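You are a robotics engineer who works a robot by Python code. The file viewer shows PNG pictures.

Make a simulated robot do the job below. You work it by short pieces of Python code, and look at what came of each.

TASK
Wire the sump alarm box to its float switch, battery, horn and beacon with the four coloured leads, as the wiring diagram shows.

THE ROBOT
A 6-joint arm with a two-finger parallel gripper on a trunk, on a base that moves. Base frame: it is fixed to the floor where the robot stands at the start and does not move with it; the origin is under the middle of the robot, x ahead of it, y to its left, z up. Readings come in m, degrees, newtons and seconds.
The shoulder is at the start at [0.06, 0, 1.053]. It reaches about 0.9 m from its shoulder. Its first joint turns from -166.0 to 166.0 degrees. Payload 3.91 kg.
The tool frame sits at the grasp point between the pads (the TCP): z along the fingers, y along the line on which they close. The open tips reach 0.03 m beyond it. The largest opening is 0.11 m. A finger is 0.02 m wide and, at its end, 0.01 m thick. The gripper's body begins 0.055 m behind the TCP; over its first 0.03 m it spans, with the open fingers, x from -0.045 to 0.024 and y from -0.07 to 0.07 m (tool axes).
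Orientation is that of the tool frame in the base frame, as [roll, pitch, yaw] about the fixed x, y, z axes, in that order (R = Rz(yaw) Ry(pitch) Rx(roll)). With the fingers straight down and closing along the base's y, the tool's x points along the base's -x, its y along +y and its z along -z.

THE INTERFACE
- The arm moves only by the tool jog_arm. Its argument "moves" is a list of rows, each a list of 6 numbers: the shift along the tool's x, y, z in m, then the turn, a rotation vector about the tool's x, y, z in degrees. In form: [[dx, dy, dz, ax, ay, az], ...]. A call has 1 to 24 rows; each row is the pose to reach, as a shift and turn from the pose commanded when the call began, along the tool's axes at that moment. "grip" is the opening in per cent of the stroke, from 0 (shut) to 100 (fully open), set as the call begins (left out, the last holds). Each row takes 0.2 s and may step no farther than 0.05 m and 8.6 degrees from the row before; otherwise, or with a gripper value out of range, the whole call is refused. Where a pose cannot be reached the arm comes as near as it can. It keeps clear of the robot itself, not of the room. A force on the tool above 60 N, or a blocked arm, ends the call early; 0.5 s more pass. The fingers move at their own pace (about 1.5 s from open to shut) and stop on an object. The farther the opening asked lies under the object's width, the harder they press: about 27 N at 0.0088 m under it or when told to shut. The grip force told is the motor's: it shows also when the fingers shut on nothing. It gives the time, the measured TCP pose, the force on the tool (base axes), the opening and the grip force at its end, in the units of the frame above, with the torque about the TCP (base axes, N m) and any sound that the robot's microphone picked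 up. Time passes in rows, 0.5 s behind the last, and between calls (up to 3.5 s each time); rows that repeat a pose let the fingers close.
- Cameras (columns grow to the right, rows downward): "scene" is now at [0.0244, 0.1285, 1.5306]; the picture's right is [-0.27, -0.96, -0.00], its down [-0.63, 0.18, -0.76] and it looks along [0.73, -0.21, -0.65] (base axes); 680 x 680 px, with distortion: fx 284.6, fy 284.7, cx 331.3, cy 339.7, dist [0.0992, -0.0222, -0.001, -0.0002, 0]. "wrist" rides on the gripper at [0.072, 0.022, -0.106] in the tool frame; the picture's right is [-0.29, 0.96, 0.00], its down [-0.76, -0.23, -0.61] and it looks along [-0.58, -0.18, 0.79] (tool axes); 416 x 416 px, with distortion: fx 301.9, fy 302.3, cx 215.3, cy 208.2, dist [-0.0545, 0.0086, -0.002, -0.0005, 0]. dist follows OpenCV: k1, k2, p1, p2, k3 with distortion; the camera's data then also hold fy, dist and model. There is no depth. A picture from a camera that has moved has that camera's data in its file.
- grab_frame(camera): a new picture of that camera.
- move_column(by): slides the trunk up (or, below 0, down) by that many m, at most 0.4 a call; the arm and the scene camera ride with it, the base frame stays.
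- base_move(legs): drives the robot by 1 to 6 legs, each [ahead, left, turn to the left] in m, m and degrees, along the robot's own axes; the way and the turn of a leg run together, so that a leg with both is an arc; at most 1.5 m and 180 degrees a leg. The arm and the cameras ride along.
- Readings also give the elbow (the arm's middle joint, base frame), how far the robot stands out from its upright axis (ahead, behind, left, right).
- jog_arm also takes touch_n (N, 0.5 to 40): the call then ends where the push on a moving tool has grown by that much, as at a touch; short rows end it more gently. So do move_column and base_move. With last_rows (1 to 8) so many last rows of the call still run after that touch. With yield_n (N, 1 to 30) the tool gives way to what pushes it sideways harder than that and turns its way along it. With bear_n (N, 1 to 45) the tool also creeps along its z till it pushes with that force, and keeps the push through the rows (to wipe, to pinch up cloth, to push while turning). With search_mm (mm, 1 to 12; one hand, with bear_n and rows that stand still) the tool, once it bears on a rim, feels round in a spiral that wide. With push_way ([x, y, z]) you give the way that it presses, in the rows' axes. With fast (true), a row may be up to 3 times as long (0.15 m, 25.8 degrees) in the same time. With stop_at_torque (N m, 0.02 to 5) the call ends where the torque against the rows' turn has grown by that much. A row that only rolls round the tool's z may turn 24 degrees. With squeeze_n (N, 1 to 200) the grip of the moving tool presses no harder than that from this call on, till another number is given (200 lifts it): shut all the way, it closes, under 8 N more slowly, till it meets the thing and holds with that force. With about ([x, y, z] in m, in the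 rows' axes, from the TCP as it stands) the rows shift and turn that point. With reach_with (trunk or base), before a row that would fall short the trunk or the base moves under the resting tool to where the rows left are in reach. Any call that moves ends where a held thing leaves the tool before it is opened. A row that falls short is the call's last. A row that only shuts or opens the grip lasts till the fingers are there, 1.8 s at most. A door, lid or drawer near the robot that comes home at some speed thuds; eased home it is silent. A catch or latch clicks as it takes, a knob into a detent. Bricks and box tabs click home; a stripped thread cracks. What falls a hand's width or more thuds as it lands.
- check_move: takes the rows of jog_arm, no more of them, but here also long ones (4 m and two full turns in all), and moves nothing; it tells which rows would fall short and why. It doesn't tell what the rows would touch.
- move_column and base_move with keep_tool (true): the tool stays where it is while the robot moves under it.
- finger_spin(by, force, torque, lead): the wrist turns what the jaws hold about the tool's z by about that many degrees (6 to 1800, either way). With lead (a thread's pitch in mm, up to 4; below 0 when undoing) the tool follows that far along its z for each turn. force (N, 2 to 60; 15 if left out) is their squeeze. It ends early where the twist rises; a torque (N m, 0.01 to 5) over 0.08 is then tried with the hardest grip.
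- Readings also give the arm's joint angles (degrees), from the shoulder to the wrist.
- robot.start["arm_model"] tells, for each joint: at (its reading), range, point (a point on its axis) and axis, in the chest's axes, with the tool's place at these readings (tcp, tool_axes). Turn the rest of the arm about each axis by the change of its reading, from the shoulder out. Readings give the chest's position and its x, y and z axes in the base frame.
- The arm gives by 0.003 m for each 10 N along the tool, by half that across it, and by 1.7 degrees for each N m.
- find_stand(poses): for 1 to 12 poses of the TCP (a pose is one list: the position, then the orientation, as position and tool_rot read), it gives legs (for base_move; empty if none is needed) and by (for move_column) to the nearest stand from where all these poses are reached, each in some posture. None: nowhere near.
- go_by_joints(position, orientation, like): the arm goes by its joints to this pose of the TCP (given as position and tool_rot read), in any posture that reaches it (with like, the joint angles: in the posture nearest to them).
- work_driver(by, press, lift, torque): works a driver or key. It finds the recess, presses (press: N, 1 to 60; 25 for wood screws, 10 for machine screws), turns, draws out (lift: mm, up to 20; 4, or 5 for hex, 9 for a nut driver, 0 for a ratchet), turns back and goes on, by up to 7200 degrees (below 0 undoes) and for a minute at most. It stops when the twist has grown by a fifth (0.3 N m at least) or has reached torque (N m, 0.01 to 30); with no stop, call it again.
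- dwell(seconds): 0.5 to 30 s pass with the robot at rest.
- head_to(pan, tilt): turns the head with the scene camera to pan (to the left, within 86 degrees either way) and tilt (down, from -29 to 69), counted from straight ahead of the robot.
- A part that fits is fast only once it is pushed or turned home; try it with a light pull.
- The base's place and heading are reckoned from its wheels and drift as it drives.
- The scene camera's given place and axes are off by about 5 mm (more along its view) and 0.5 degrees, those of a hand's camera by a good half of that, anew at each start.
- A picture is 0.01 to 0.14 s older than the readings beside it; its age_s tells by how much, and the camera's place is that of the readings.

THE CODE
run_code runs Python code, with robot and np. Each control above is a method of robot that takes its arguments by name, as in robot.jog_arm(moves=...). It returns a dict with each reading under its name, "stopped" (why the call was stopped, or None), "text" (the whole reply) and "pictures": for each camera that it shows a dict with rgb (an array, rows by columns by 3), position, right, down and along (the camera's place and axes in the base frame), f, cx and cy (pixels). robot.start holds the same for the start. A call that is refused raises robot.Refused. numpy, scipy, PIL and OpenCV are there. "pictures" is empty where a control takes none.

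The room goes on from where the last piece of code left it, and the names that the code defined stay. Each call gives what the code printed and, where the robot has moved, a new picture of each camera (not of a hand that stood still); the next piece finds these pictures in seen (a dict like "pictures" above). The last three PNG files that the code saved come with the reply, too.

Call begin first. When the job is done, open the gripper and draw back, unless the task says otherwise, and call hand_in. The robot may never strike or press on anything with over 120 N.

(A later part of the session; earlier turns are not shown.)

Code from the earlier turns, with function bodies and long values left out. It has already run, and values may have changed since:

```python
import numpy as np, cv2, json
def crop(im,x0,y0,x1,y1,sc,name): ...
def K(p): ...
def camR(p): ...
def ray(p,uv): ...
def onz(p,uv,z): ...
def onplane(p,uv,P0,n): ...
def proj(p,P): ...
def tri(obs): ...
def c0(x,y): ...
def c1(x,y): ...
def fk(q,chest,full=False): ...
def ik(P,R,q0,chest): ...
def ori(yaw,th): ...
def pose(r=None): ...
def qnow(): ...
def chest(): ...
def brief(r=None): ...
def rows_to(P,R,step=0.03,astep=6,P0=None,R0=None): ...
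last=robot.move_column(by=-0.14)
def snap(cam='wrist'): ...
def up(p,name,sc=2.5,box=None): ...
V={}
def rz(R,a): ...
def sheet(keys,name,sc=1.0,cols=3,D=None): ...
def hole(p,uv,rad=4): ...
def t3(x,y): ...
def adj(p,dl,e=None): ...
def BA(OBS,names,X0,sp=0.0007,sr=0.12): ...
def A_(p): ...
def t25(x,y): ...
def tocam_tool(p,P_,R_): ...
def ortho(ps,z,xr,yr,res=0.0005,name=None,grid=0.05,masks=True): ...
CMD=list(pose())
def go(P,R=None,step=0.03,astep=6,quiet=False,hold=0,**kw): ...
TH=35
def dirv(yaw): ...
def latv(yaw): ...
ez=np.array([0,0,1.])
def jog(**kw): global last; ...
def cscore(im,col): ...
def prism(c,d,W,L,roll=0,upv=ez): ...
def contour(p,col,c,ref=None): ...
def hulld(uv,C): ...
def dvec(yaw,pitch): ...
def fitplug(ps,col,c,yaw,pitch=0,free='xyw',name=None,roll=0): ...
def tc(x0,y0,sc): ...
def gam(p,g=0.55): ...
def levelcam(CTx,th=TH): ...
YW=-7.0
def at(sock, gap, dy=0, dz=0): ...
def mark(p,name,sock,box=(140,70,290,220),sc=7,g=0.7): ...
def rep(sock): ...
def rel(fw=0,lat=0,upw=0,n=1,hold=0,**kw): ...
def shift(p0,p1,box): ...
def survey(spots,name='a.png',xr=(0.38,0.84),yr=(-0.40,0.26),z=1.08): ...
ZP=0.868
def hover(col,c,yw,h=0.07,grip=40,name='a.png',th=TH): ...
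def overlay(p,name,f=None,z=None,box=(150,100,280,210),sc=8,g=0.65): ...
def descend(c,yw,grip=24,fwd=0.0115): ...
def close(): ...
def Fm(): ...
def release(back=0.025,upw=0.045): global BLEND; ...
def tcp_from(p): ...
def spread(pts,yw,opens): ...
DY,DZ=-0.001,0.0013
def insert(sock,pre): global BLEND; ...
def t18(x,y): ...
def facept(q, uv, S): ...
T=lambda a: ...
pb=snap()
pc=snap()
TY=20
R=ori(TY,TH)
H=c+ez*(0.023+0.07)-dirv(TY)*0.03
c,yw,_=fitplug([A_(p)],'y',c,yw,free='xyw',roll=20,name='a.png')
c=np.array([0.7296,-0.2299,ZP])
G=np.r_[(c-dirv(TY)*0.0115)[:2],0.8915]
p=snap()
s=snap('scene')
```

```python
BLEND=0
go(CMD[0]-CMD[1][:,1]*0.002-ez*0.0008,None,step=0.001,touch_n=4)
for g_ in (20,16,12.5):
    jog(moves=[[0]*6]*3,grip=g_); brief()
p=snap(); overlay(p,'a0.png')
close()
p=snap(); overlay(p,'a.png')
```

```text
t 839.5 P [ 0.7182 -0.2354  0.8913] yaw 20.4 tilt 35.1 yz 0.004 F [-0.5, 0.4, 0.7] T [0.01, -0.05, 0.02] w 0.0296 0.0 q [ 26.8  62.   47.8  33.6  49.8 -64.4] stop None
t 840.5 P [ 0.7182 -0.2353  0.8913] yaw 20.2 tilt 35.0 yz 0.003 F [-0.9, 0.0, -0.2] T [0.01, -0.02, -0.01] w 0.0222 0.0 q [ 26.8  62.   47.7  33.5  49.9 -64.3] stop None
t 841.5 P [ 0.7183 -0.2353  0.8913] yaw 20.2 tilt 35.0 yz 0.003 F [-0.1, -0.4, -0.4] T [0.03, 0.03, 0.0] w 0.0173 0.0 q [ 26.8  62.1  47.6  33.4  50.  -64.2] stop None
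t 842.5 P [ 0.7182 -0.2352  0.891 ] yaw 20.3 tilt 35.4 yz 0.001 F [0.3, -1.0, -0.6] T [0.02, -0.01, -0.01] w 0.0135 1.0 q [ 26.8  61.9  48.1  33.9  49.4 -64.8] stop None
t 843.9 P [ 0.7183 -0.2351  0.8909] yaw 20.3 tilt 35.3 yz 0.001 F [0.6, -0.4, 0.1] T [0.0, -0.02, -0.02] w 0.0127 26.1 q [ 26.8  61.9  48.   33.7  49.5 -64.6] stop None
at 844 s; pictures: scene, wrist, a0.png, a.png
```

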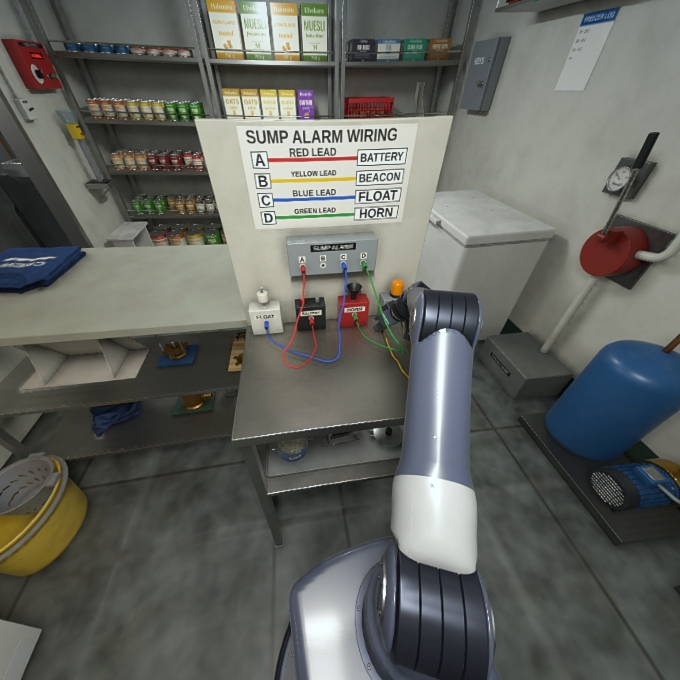

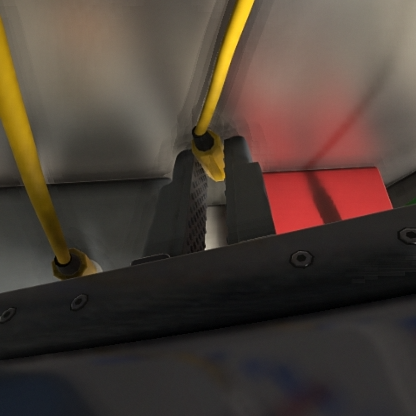

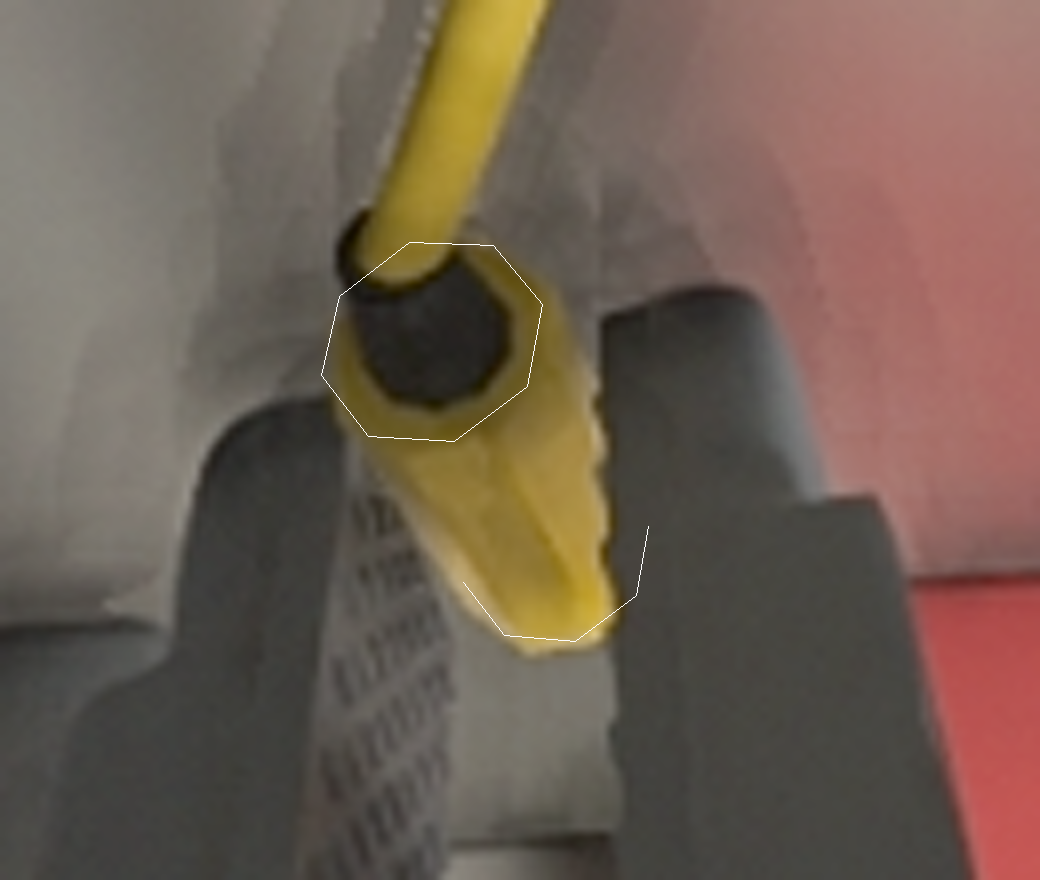

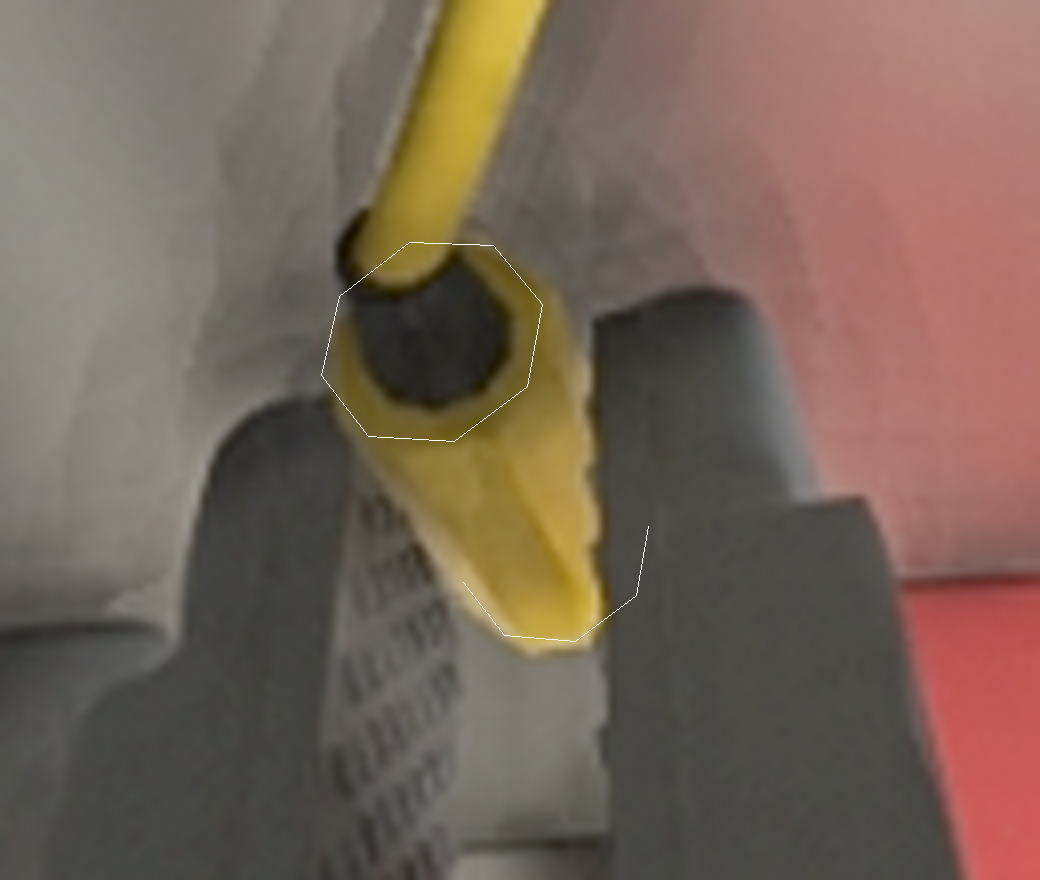

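```python
BLEND=0.3
go(CMD[0]+ez*0.008,None,step=0.003)
go(np.array([0.70,-0.245,0.96]),R,step=0.008,touch_n=5)
p=snap(); overlay(p,'a.png')
if not last['stopped']: go(np.array([0.665,-0.28,1.04]),ori(15,TH),step=0.01,touch_n=5)
if not last['stopped']: go(np.array([0.65,-0.28,1.17]),ori(5,TH),step=0.01,touch_n=5)
s=snap('scene'); up(s,'s.png',4,box=(260,210,490,420))
p=snap(); up(p,'w.png',2)
```

```text
t 844.8 P [ 0.7205 -0.2366  0.8983] yaw 20.3 tilt 35.3 yz 0.001 F [-0.1, -0.3, 0.6] T [0.01, -0.02, 0.03] w 0.0127 25.6 q [ 26.8  61.6  47.3  33.3  50.4 -63.9] stop None
t 847.8 P [ 0.6989 -0.2442  0.9612] yaw 20.3 tilt 35.4 yz 0.001 F [-0.7, -0.7, 0.4] T [0.03, -0.03, 0.01] w 0.0127 25.3 q [ 28.4  54.8  49.1  31.8  55.4 -62.2] stop None
t 852.0 P [ 0.6647 -0.2789  1.0407] yaw 14.8 tilt 34.9 yz -0.001 F [0.2, -0.6, -0.5] T [0.04, 0.01, 0.01] w 0.0127 25.3 q [ 32.2  47.6  48.   28.3  62.  -55.6] stop None
t 857.7 P [ 0.65   -0.2784  1.1701] yaw 5.1 tilt 34.8 yz -0.000 F [0.3, -0.1, 0.5] T [0.03, 0.02, -0.02] w 0.0127 25.8 q [ 31.5  41.5  36.3  20.7  73.9 -37.1] stop None
at 858 s; pictures: scene, wrist, a.png, s.png, w.png
```

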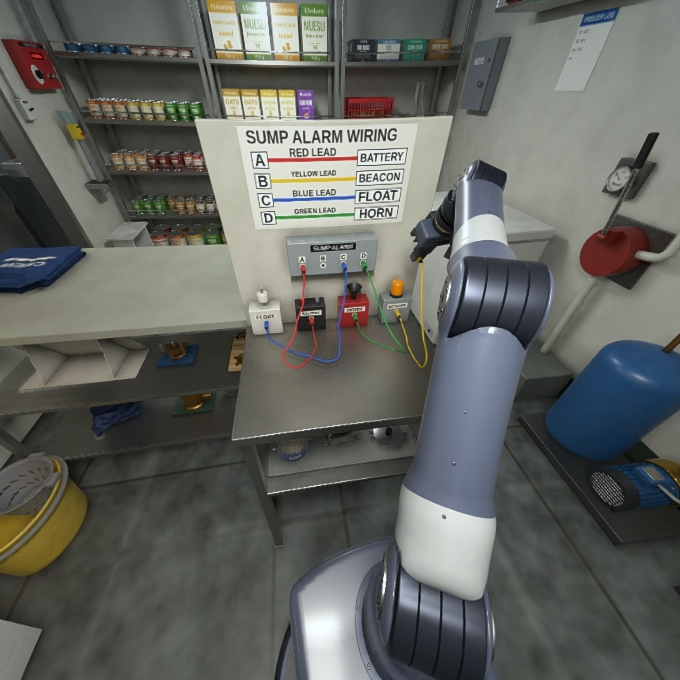

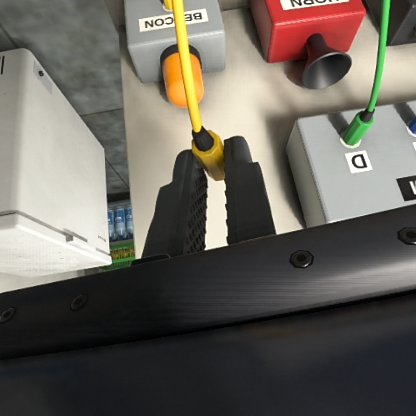

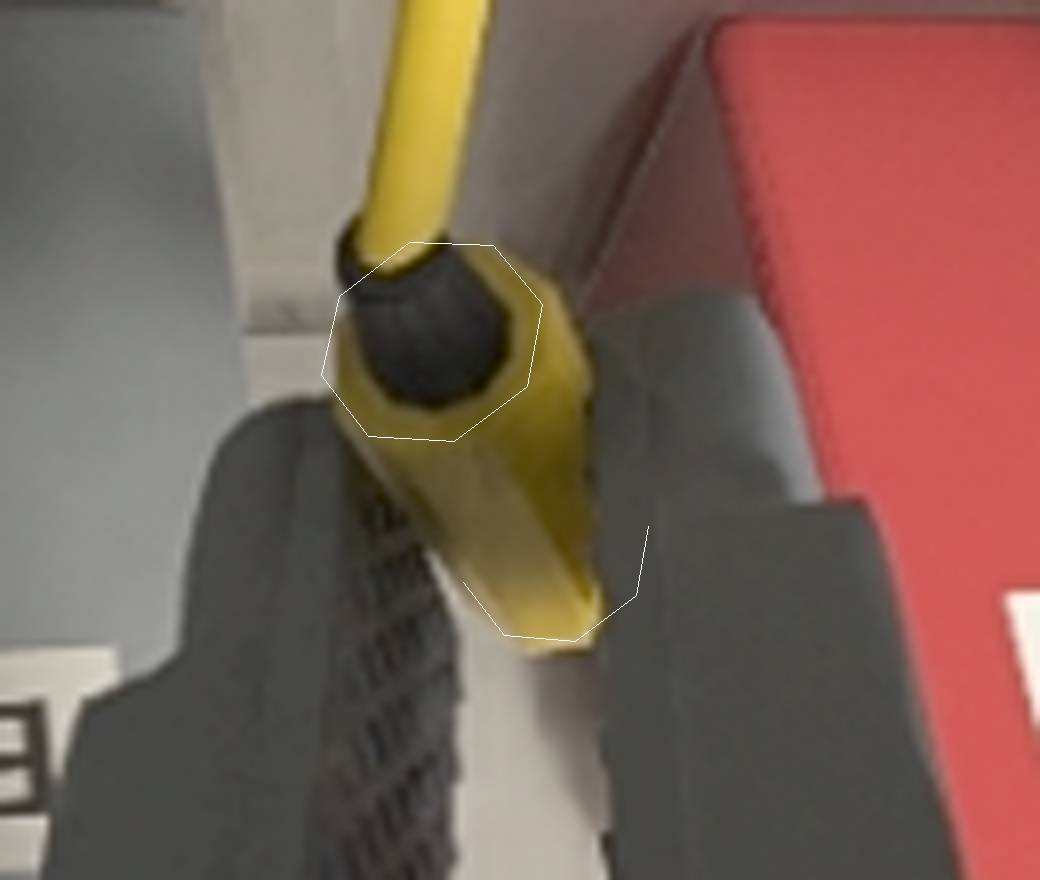

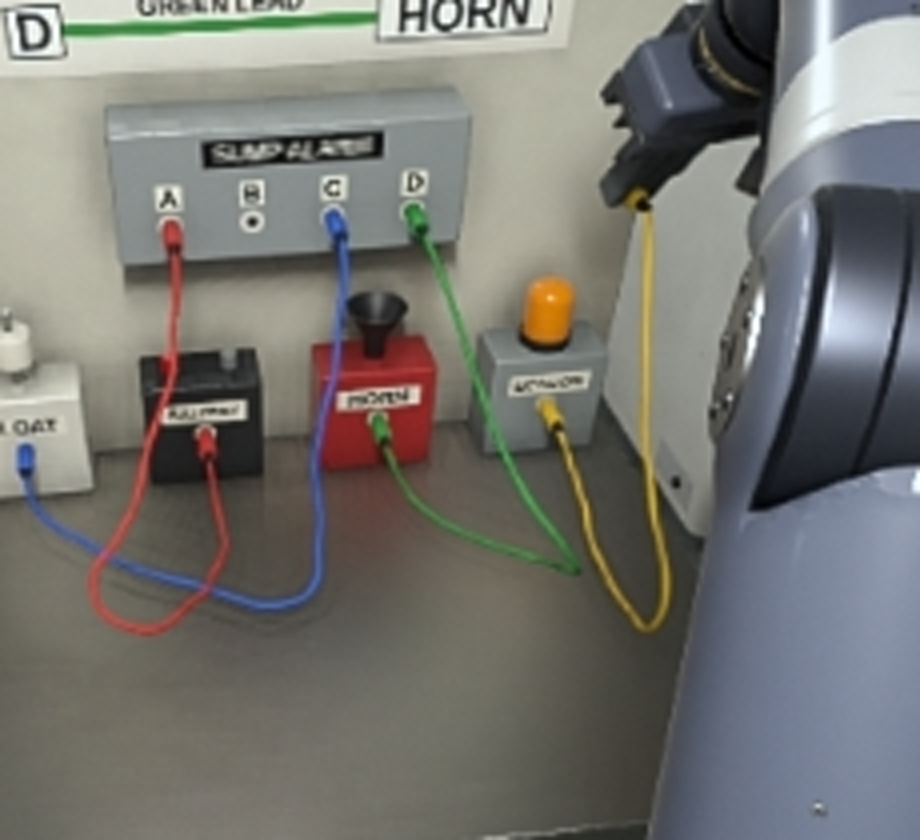

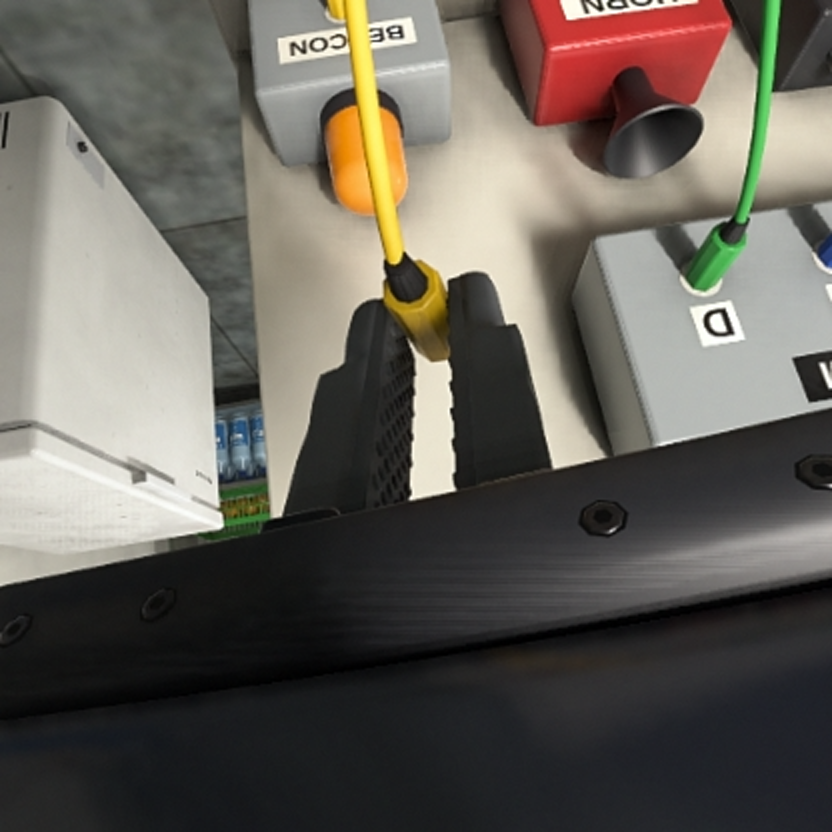

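```python
go(np.array([0.60,-0.23,1.17]),ori(0,TH),step=0.01,touch_n=5)
if not last['stopped']: go(np.array([0.60,-0.12,1.165]),ori(YW,TH),step=0.01,touch_n=5)
s=snap('scene'); up(s,'s0.png',4,box=(240,210,470,420))
if not last['stopped']: go(np.array([0.64,-0.032,1.155]),ori(YW,TH),step=0.01,touch_n=5)
s=snap('scene'); up(s,'s.png',4,box=(240,210,470,420))
p=snap(); up(p,'w.png',2)
```

```text
t 861.1 P [ 0.6009 -0.2303  1.1697] yaw -0.1 tilt 34.8 yz -0.001 F [0.3, -0.6, -0.3] T [0.02, 0.0, 0.0] w 0.0127 25.4 q [ 28.5  27.9  57.2  17.5  64.4 -31.7] stop None
t 866.5 P [ 0.6    -0.1204  1.1638] yaw -7.0 tilt 35.0 yz -0.001 F [0.3, 0.1, 0.1] T [0.01, -0.04, 0.01] w 0.0127 25.7 q [14.2 20.4 68.5  5.  56.2 -8.8] stop None
t 870.8 P [ 0.6403 -0.0306  1.1529] yaw -7.0 tilt 35.0 yz -0.001 F [0.6, -0.1, 0.1] T [-0.01, 0.03, -0.01] w 0.0127 25.1 q [ 2.2 25.  64.2 -3.4 55.8  5.7] stop None
at 871 s; pictures: scene, wrist, s0.png, s.png, w.png
```

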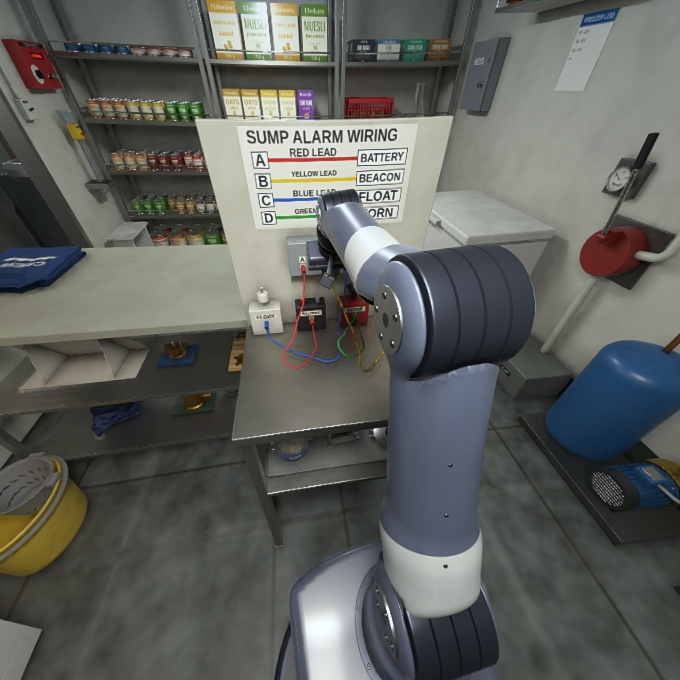

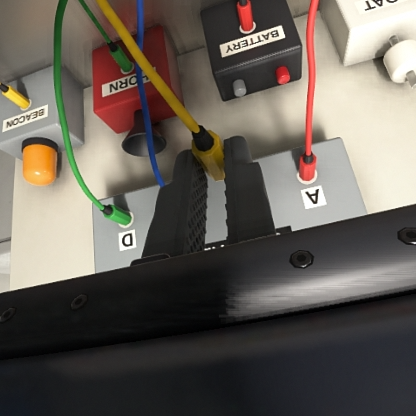

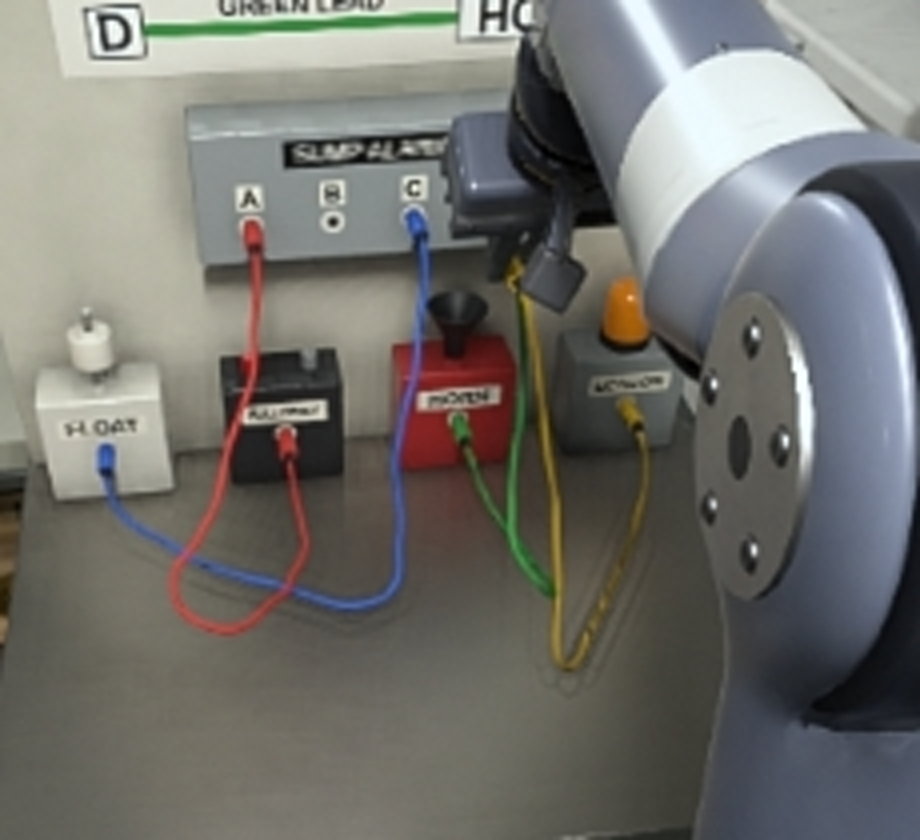

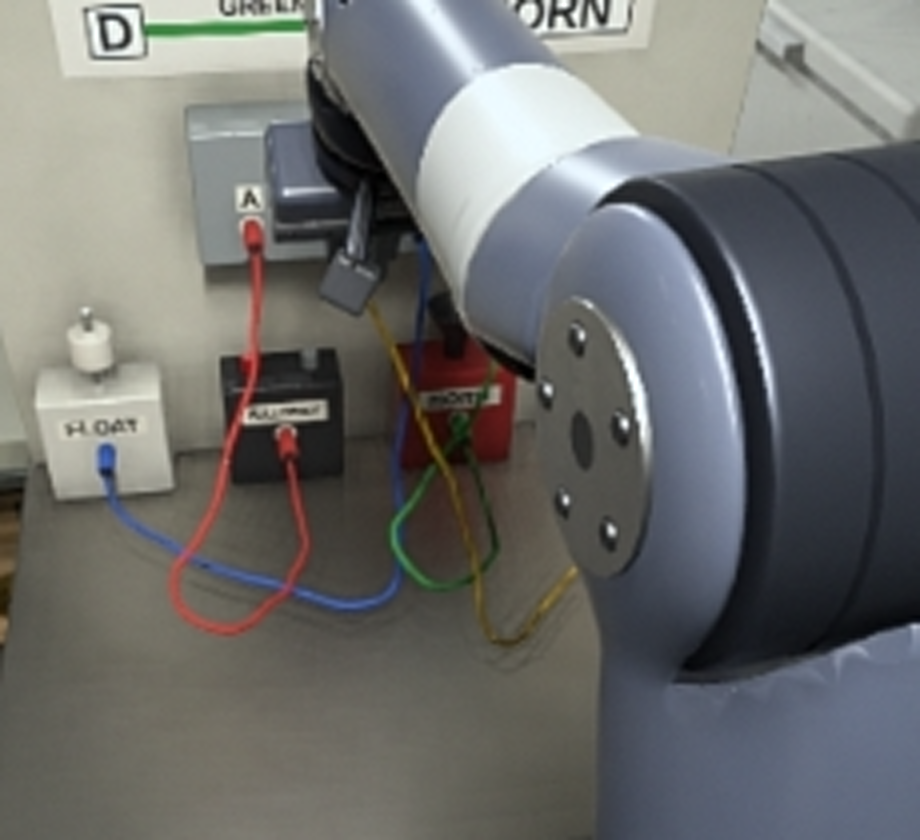

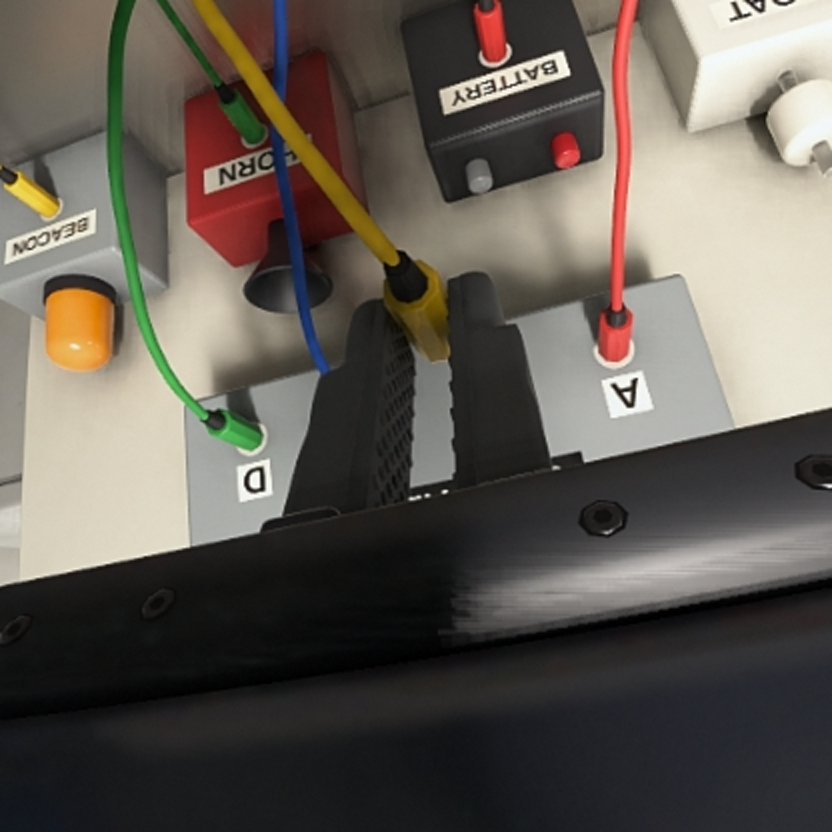

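```python
go(at('B',0.045,DY,DZ-0.0005),ori(YW,TH),step=0.008,touch_n=5)
if not last['stopped']: go(at('B',0.021,DY,DZ-0.0005),ori(YW,TH),step=0.005,hold=2)
rep('B')
p=snap(); overlay(p,'a.png'); mark(p,'m.png','B')
s=snap('scene'); up(s,'s.png',4,box=(240,210,470,420))
```

```text
t 874.9 P [ 0.7141 -0.0408  1.1249] yaw -6.9 tilt 35.1 yz -0.001 F [-0.4, -0.6, -0.7] T [-0.01, -0.04, 0.0] w 0.0127 25.0 q [ 2.9 37.8 50.1 -2.8 57.1  4.7] stop None
t 877.2 P [ 0.737  -0.0453  1.1244] yaw -7.3 tilt 35.0 yz -0.003 F [0.5, 0.6, -0.1] T [-0.01, -0.03, 0.01] w 0.0127 25.6 q [ 3.  42.1 42.9 -2.9 60.   5. ] stop None
   gap 20.4 lat -2.3 up 1.0 | F fwd 0.1 lat 0.1 up -0.2 | w 0.0127 []
at 877 s; pictures: scene, wrist, a.png, m.png, s.png
```

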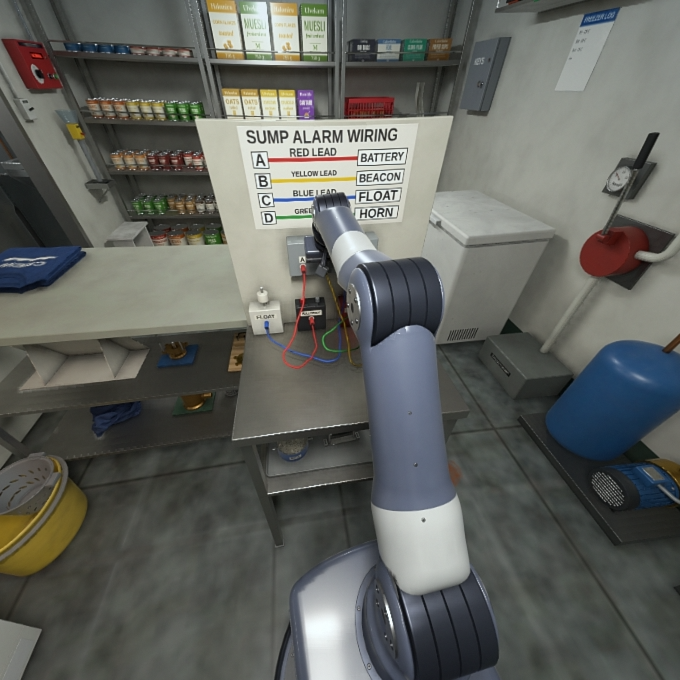

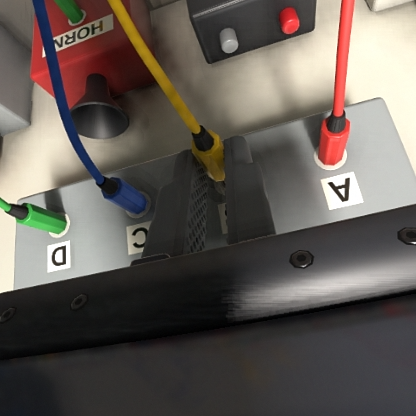

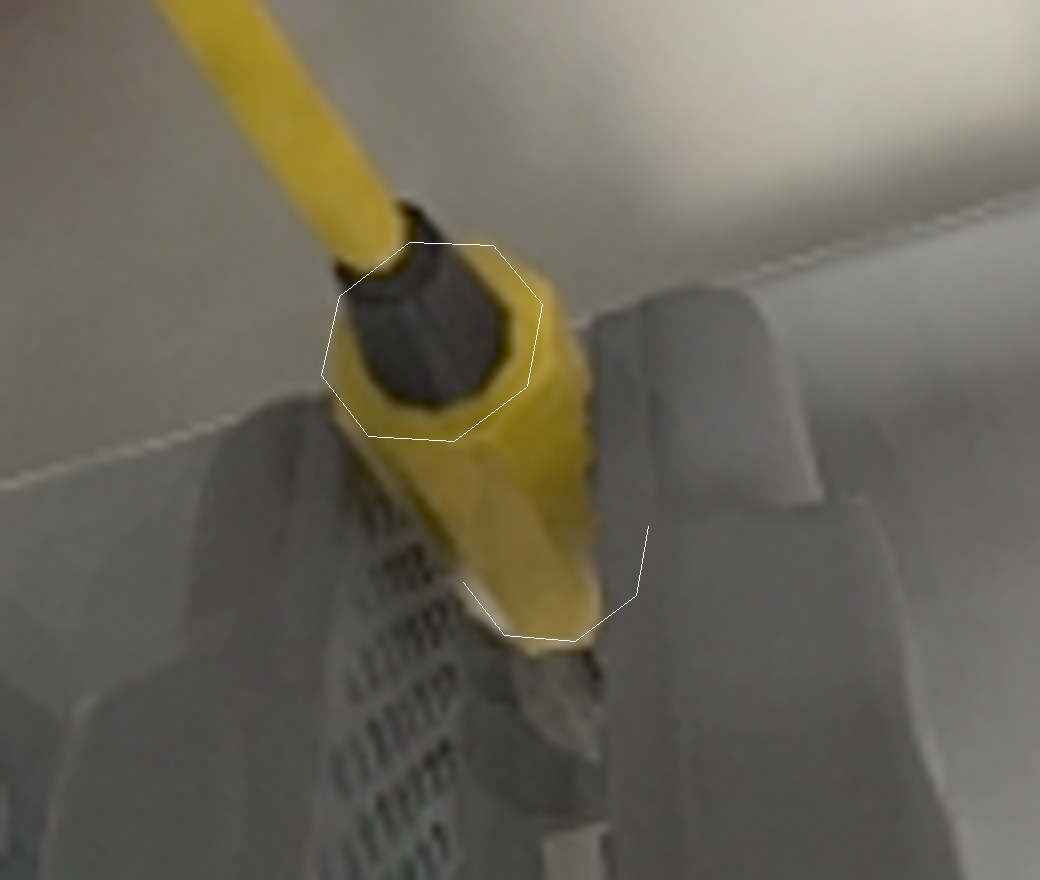

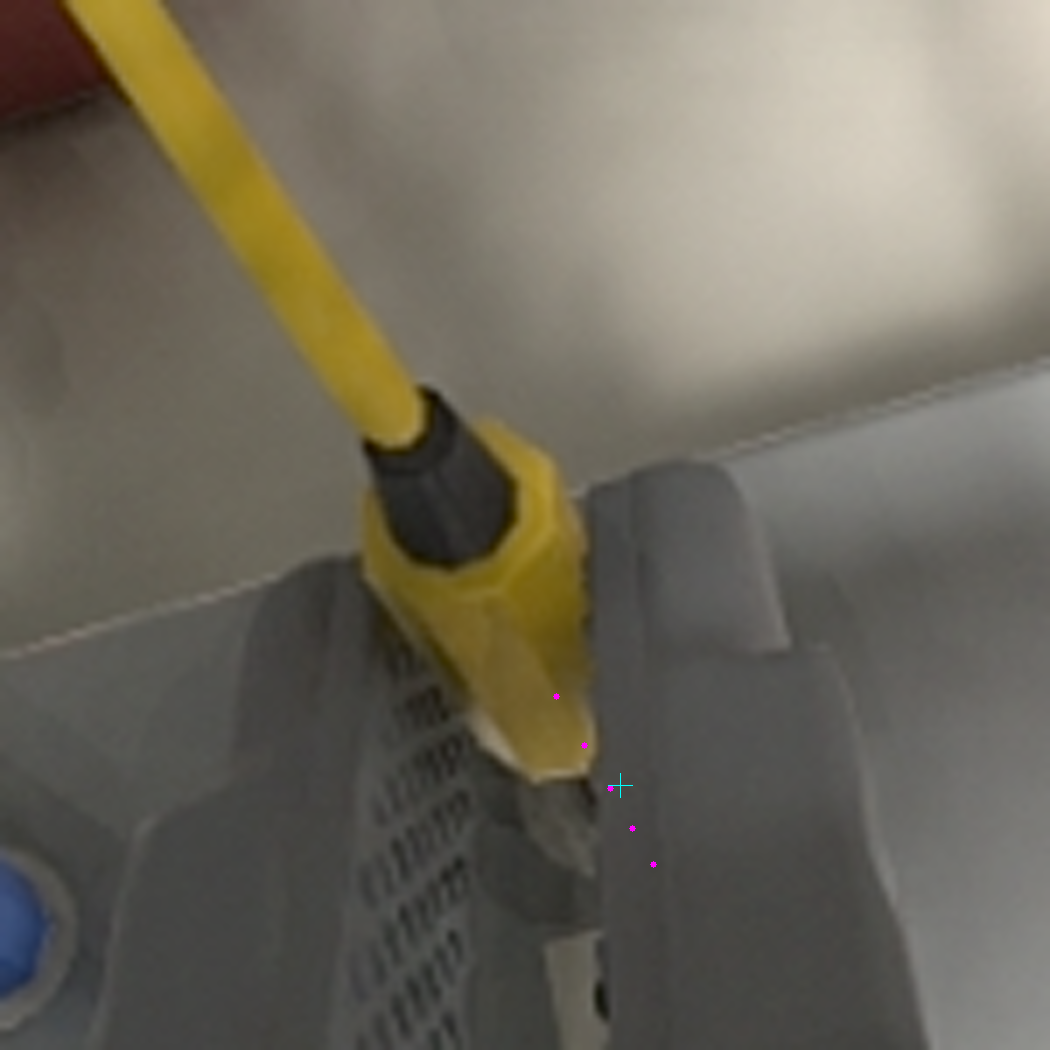

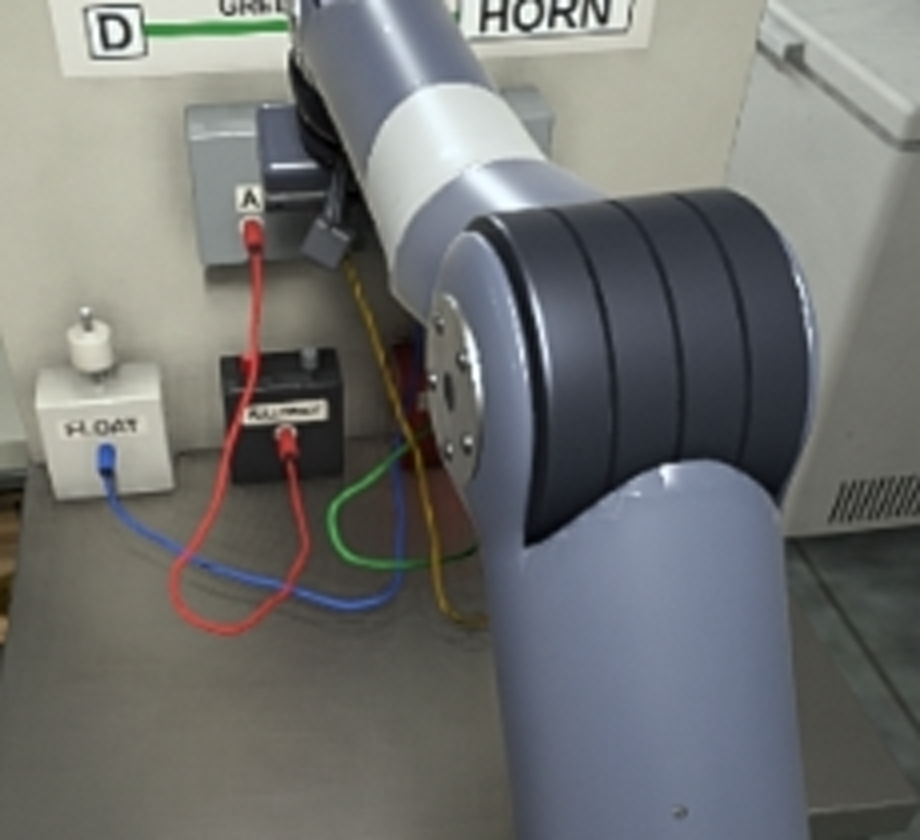

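```python
BLEND=0
rel(0,0.0002,-0.0014,hold=2); rep('B')
p=snap(); mark(p,'m.png','B',g=0.5)
```

```text
gap 21.6 lat -2.9 up 0.5 | F fwd 0.5 lat -0.3 up -0.4 | w 0.0127 []
at 878 s; pictures: scene, wrist, m.png
```

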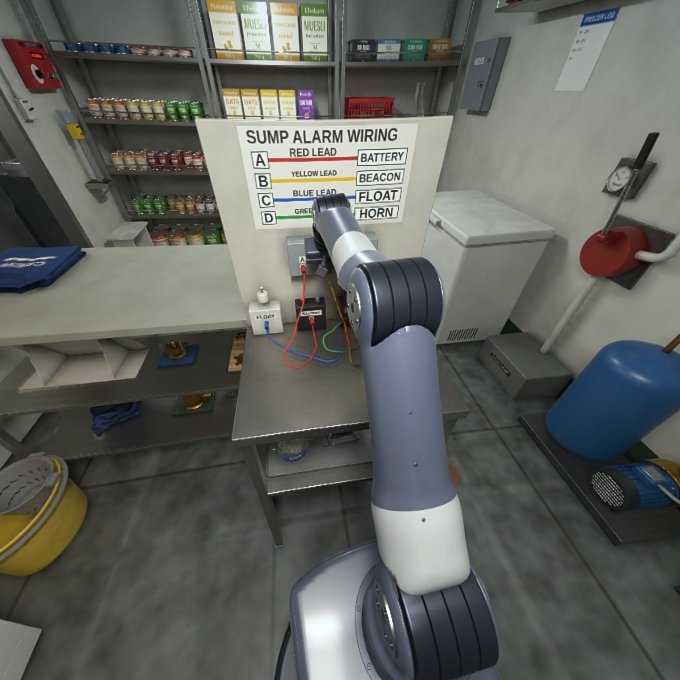

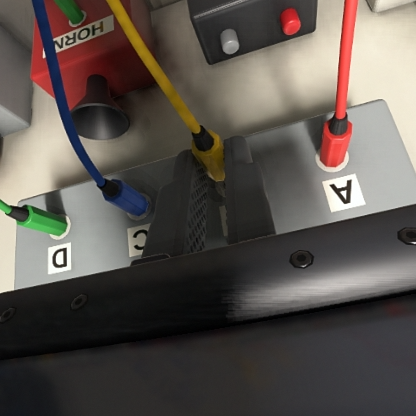

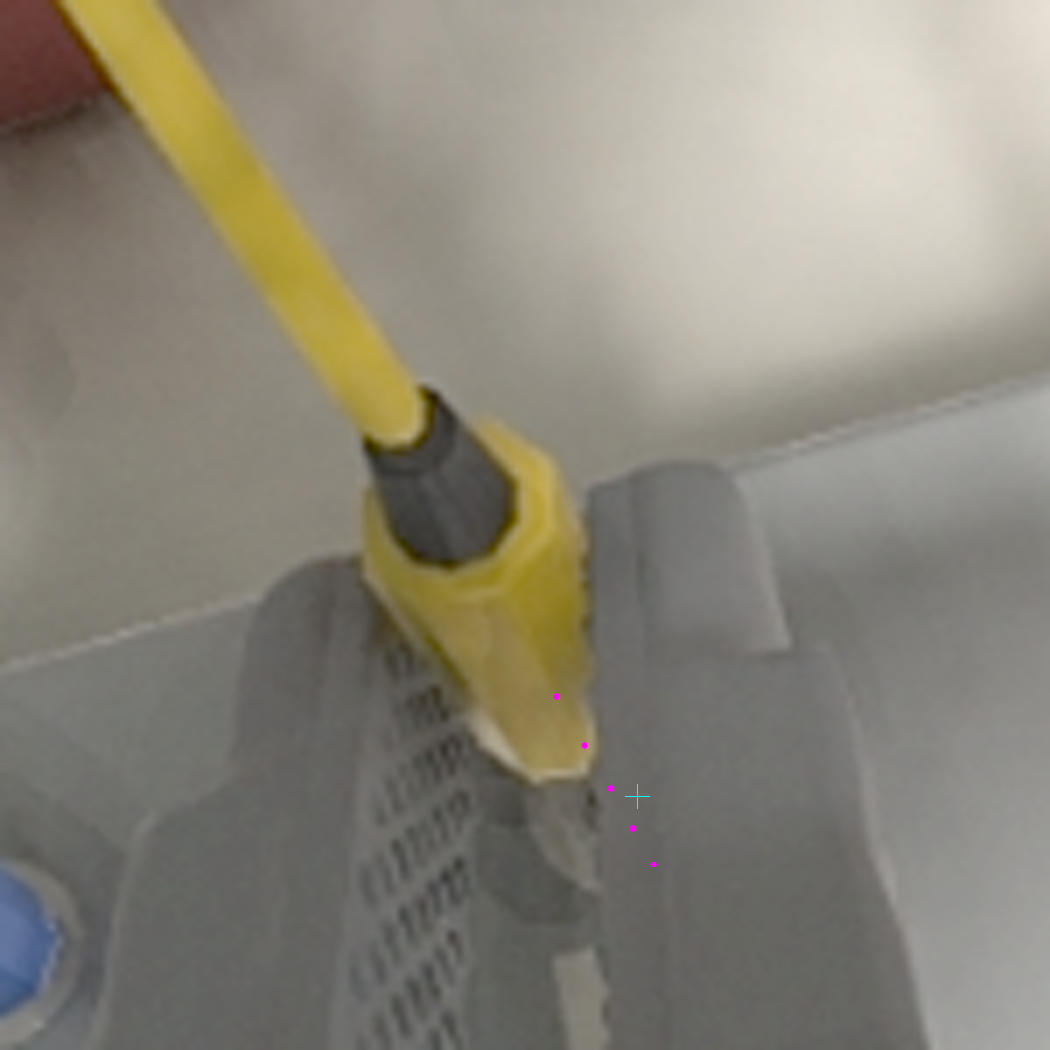

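```python
BLEND=0
rel(0,0.0008,-0.0002)
ok=insert('B',0.008)
print(ok)
p=snap('wrist'); up(p,'w.png',2)
```

```text
gap 11.8 lat -2.8 up 0.1 | F fwd 0.0 lat 0.1 up 0.0 | w 0.0127 []
   gap 12.0 lat -2.7 up -0.5 | F fwd -0.2 lat -0.2 up -0.1 | w 0.0127 []
   gap 8.7 lat -1.1 up -1.8 | F fwd -0.2 lat -0.3 up -0.1 | w 0.0127 []
   gap 8.7 lat -0.2 up -0.8 | F fwd -1.1 lat 0.6 up -0.5 | w 0.0127 []
   gap 7.8 lat -0.3 up -0.6 | F fwd -3.1 lat 1.1 up -0.8 | w 0.0127 []
   gap 7.0 lat -0.5 up 0.0 | F fwd -4.4 lat 0.9 up -0.8 | w 0.0127 []
   gap 5.4 lat -1.7 up -0.6 | F fwd -6.3 lat -0.6 up -1.4 | w 0.0127 []
   gap 4.9 lat -1.8 up -0.6 | F fwd -8.3 lat -0.7 up -1.7 | w 0.0127 []
   gap 4.2 lat -0.7 up -0.1 | F fwd -10.3 lat -0.1 up -1.8 | w 0.0127 []
   gap 4.2 lat -0.4 up 0.2 | F fwd -12.2 lat -0.0 up -0.3 | w 0.0127 []
   gap 1.0 lat -1.0 up -0.7 | F fwd -9.2 lat 0.1 up 0.8 | w 0.0127 ['heard: snap']
   gap 0.2 lat -0.7 up -0.5 | F fwd -10.2 lat -0.2 up 0.0 | w 0.0127 []
   gap 0.1 lat -0.7 up -0.4 | F fwd -13.0 lat -0.2 up -0.7 | w 0.0127 []
   gap 0.3 lat -0.6 up -0.7 | F fwd -3.7 lat -0.6 up 0.8 | w 0.0127 []
   gap 0.5 lat -0.6 up -0.8 | F fwd -0.6 lat -1.8 up 1.6 | w 0.0127 []
   gap 0.5 lat -0.5 up -0.9 | F fwd 0.2 lat -2.0 up 2.7 | w 0.0127 []
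   gap 0.6 lat -0.6 up -1.0 | F fwd 2.7 lat -2.2 up 3.1 | w 0.0127 []
pull 2.7339740431660045
   gap 0.5 lat -0.5 up -0.8 | F fwd -1.8 lat -1.4 up 2.7 | w 0.0127 []
   gap 0.5 lat -0.5 up -0.8 | F fwd -2.4 lat -2.2 up 2.5 | w 0.0127 []
True
at 899 s; pictures: scene, wrist, w.png
```

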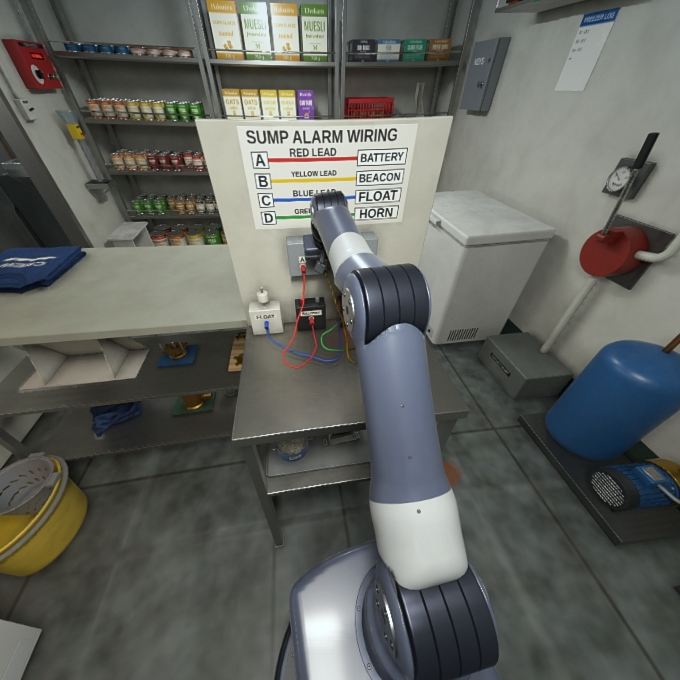

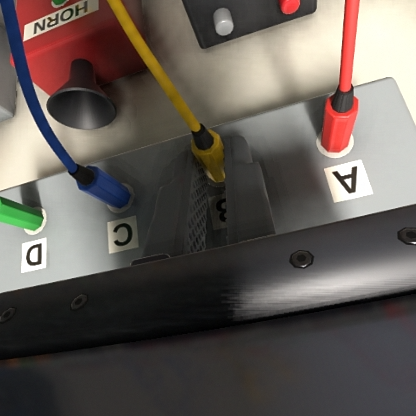

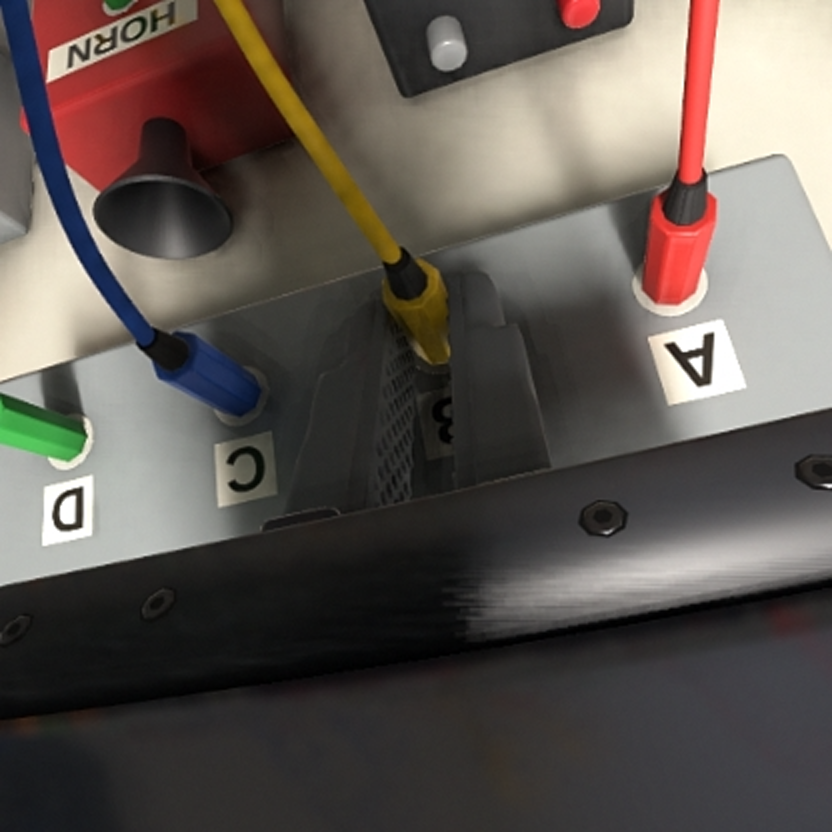

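```python
p=release(); up(p,'w0.png',2)
go(np.array([0.70,-0.04,1.215]),ori(YW,20),grip=100,step=0.015,touch_n=5)
V['f1']=snap()
go(np.array([0.69,-0.13,1.215]),ori(YW,20),step=0.02)
V['f2']=snap()
up(V['f1'],'w1.png',2.4); up(V['f2'],'w2.png',2.4)
```

```text
t 902.1 P [ 0.7336 -0.0432  1.167 ] yaw -7.0 tilt 34.9 yz 0.004 F [0.2, -0.3, 0.4] T [-0.01, 0.02, 0.02] w 0.0306 0.1 q [ 3.1 42.  35.9 -2.2 67.2  4.2] stop None
t 904.9 P [ 0.6985 -0.0418  1.2146] yaw -6.5 tilt 20.5 yz 0.007 F [-0.1, -1.5, 0.7] T [-0.01, 0.02, 0.03] w 0.11 0.1 q [  3.6  51.4   6.6  -0.8 101.5   2.7] stop None
t 906.4 P [ 0.6891 -0.1304  1.2146] yaw -7.0 tilt 20.2 yz -0.003 F [0.3, -0.6, -0.5] T [0.03, 0.02, -0.01] w 0.11 0.0 q [ 12.3  53.    3.7   1.8 103.1  -4.7] stop None
at 906 s; pictures: scene, wrist, w0.png, w1.png, w2.png
```

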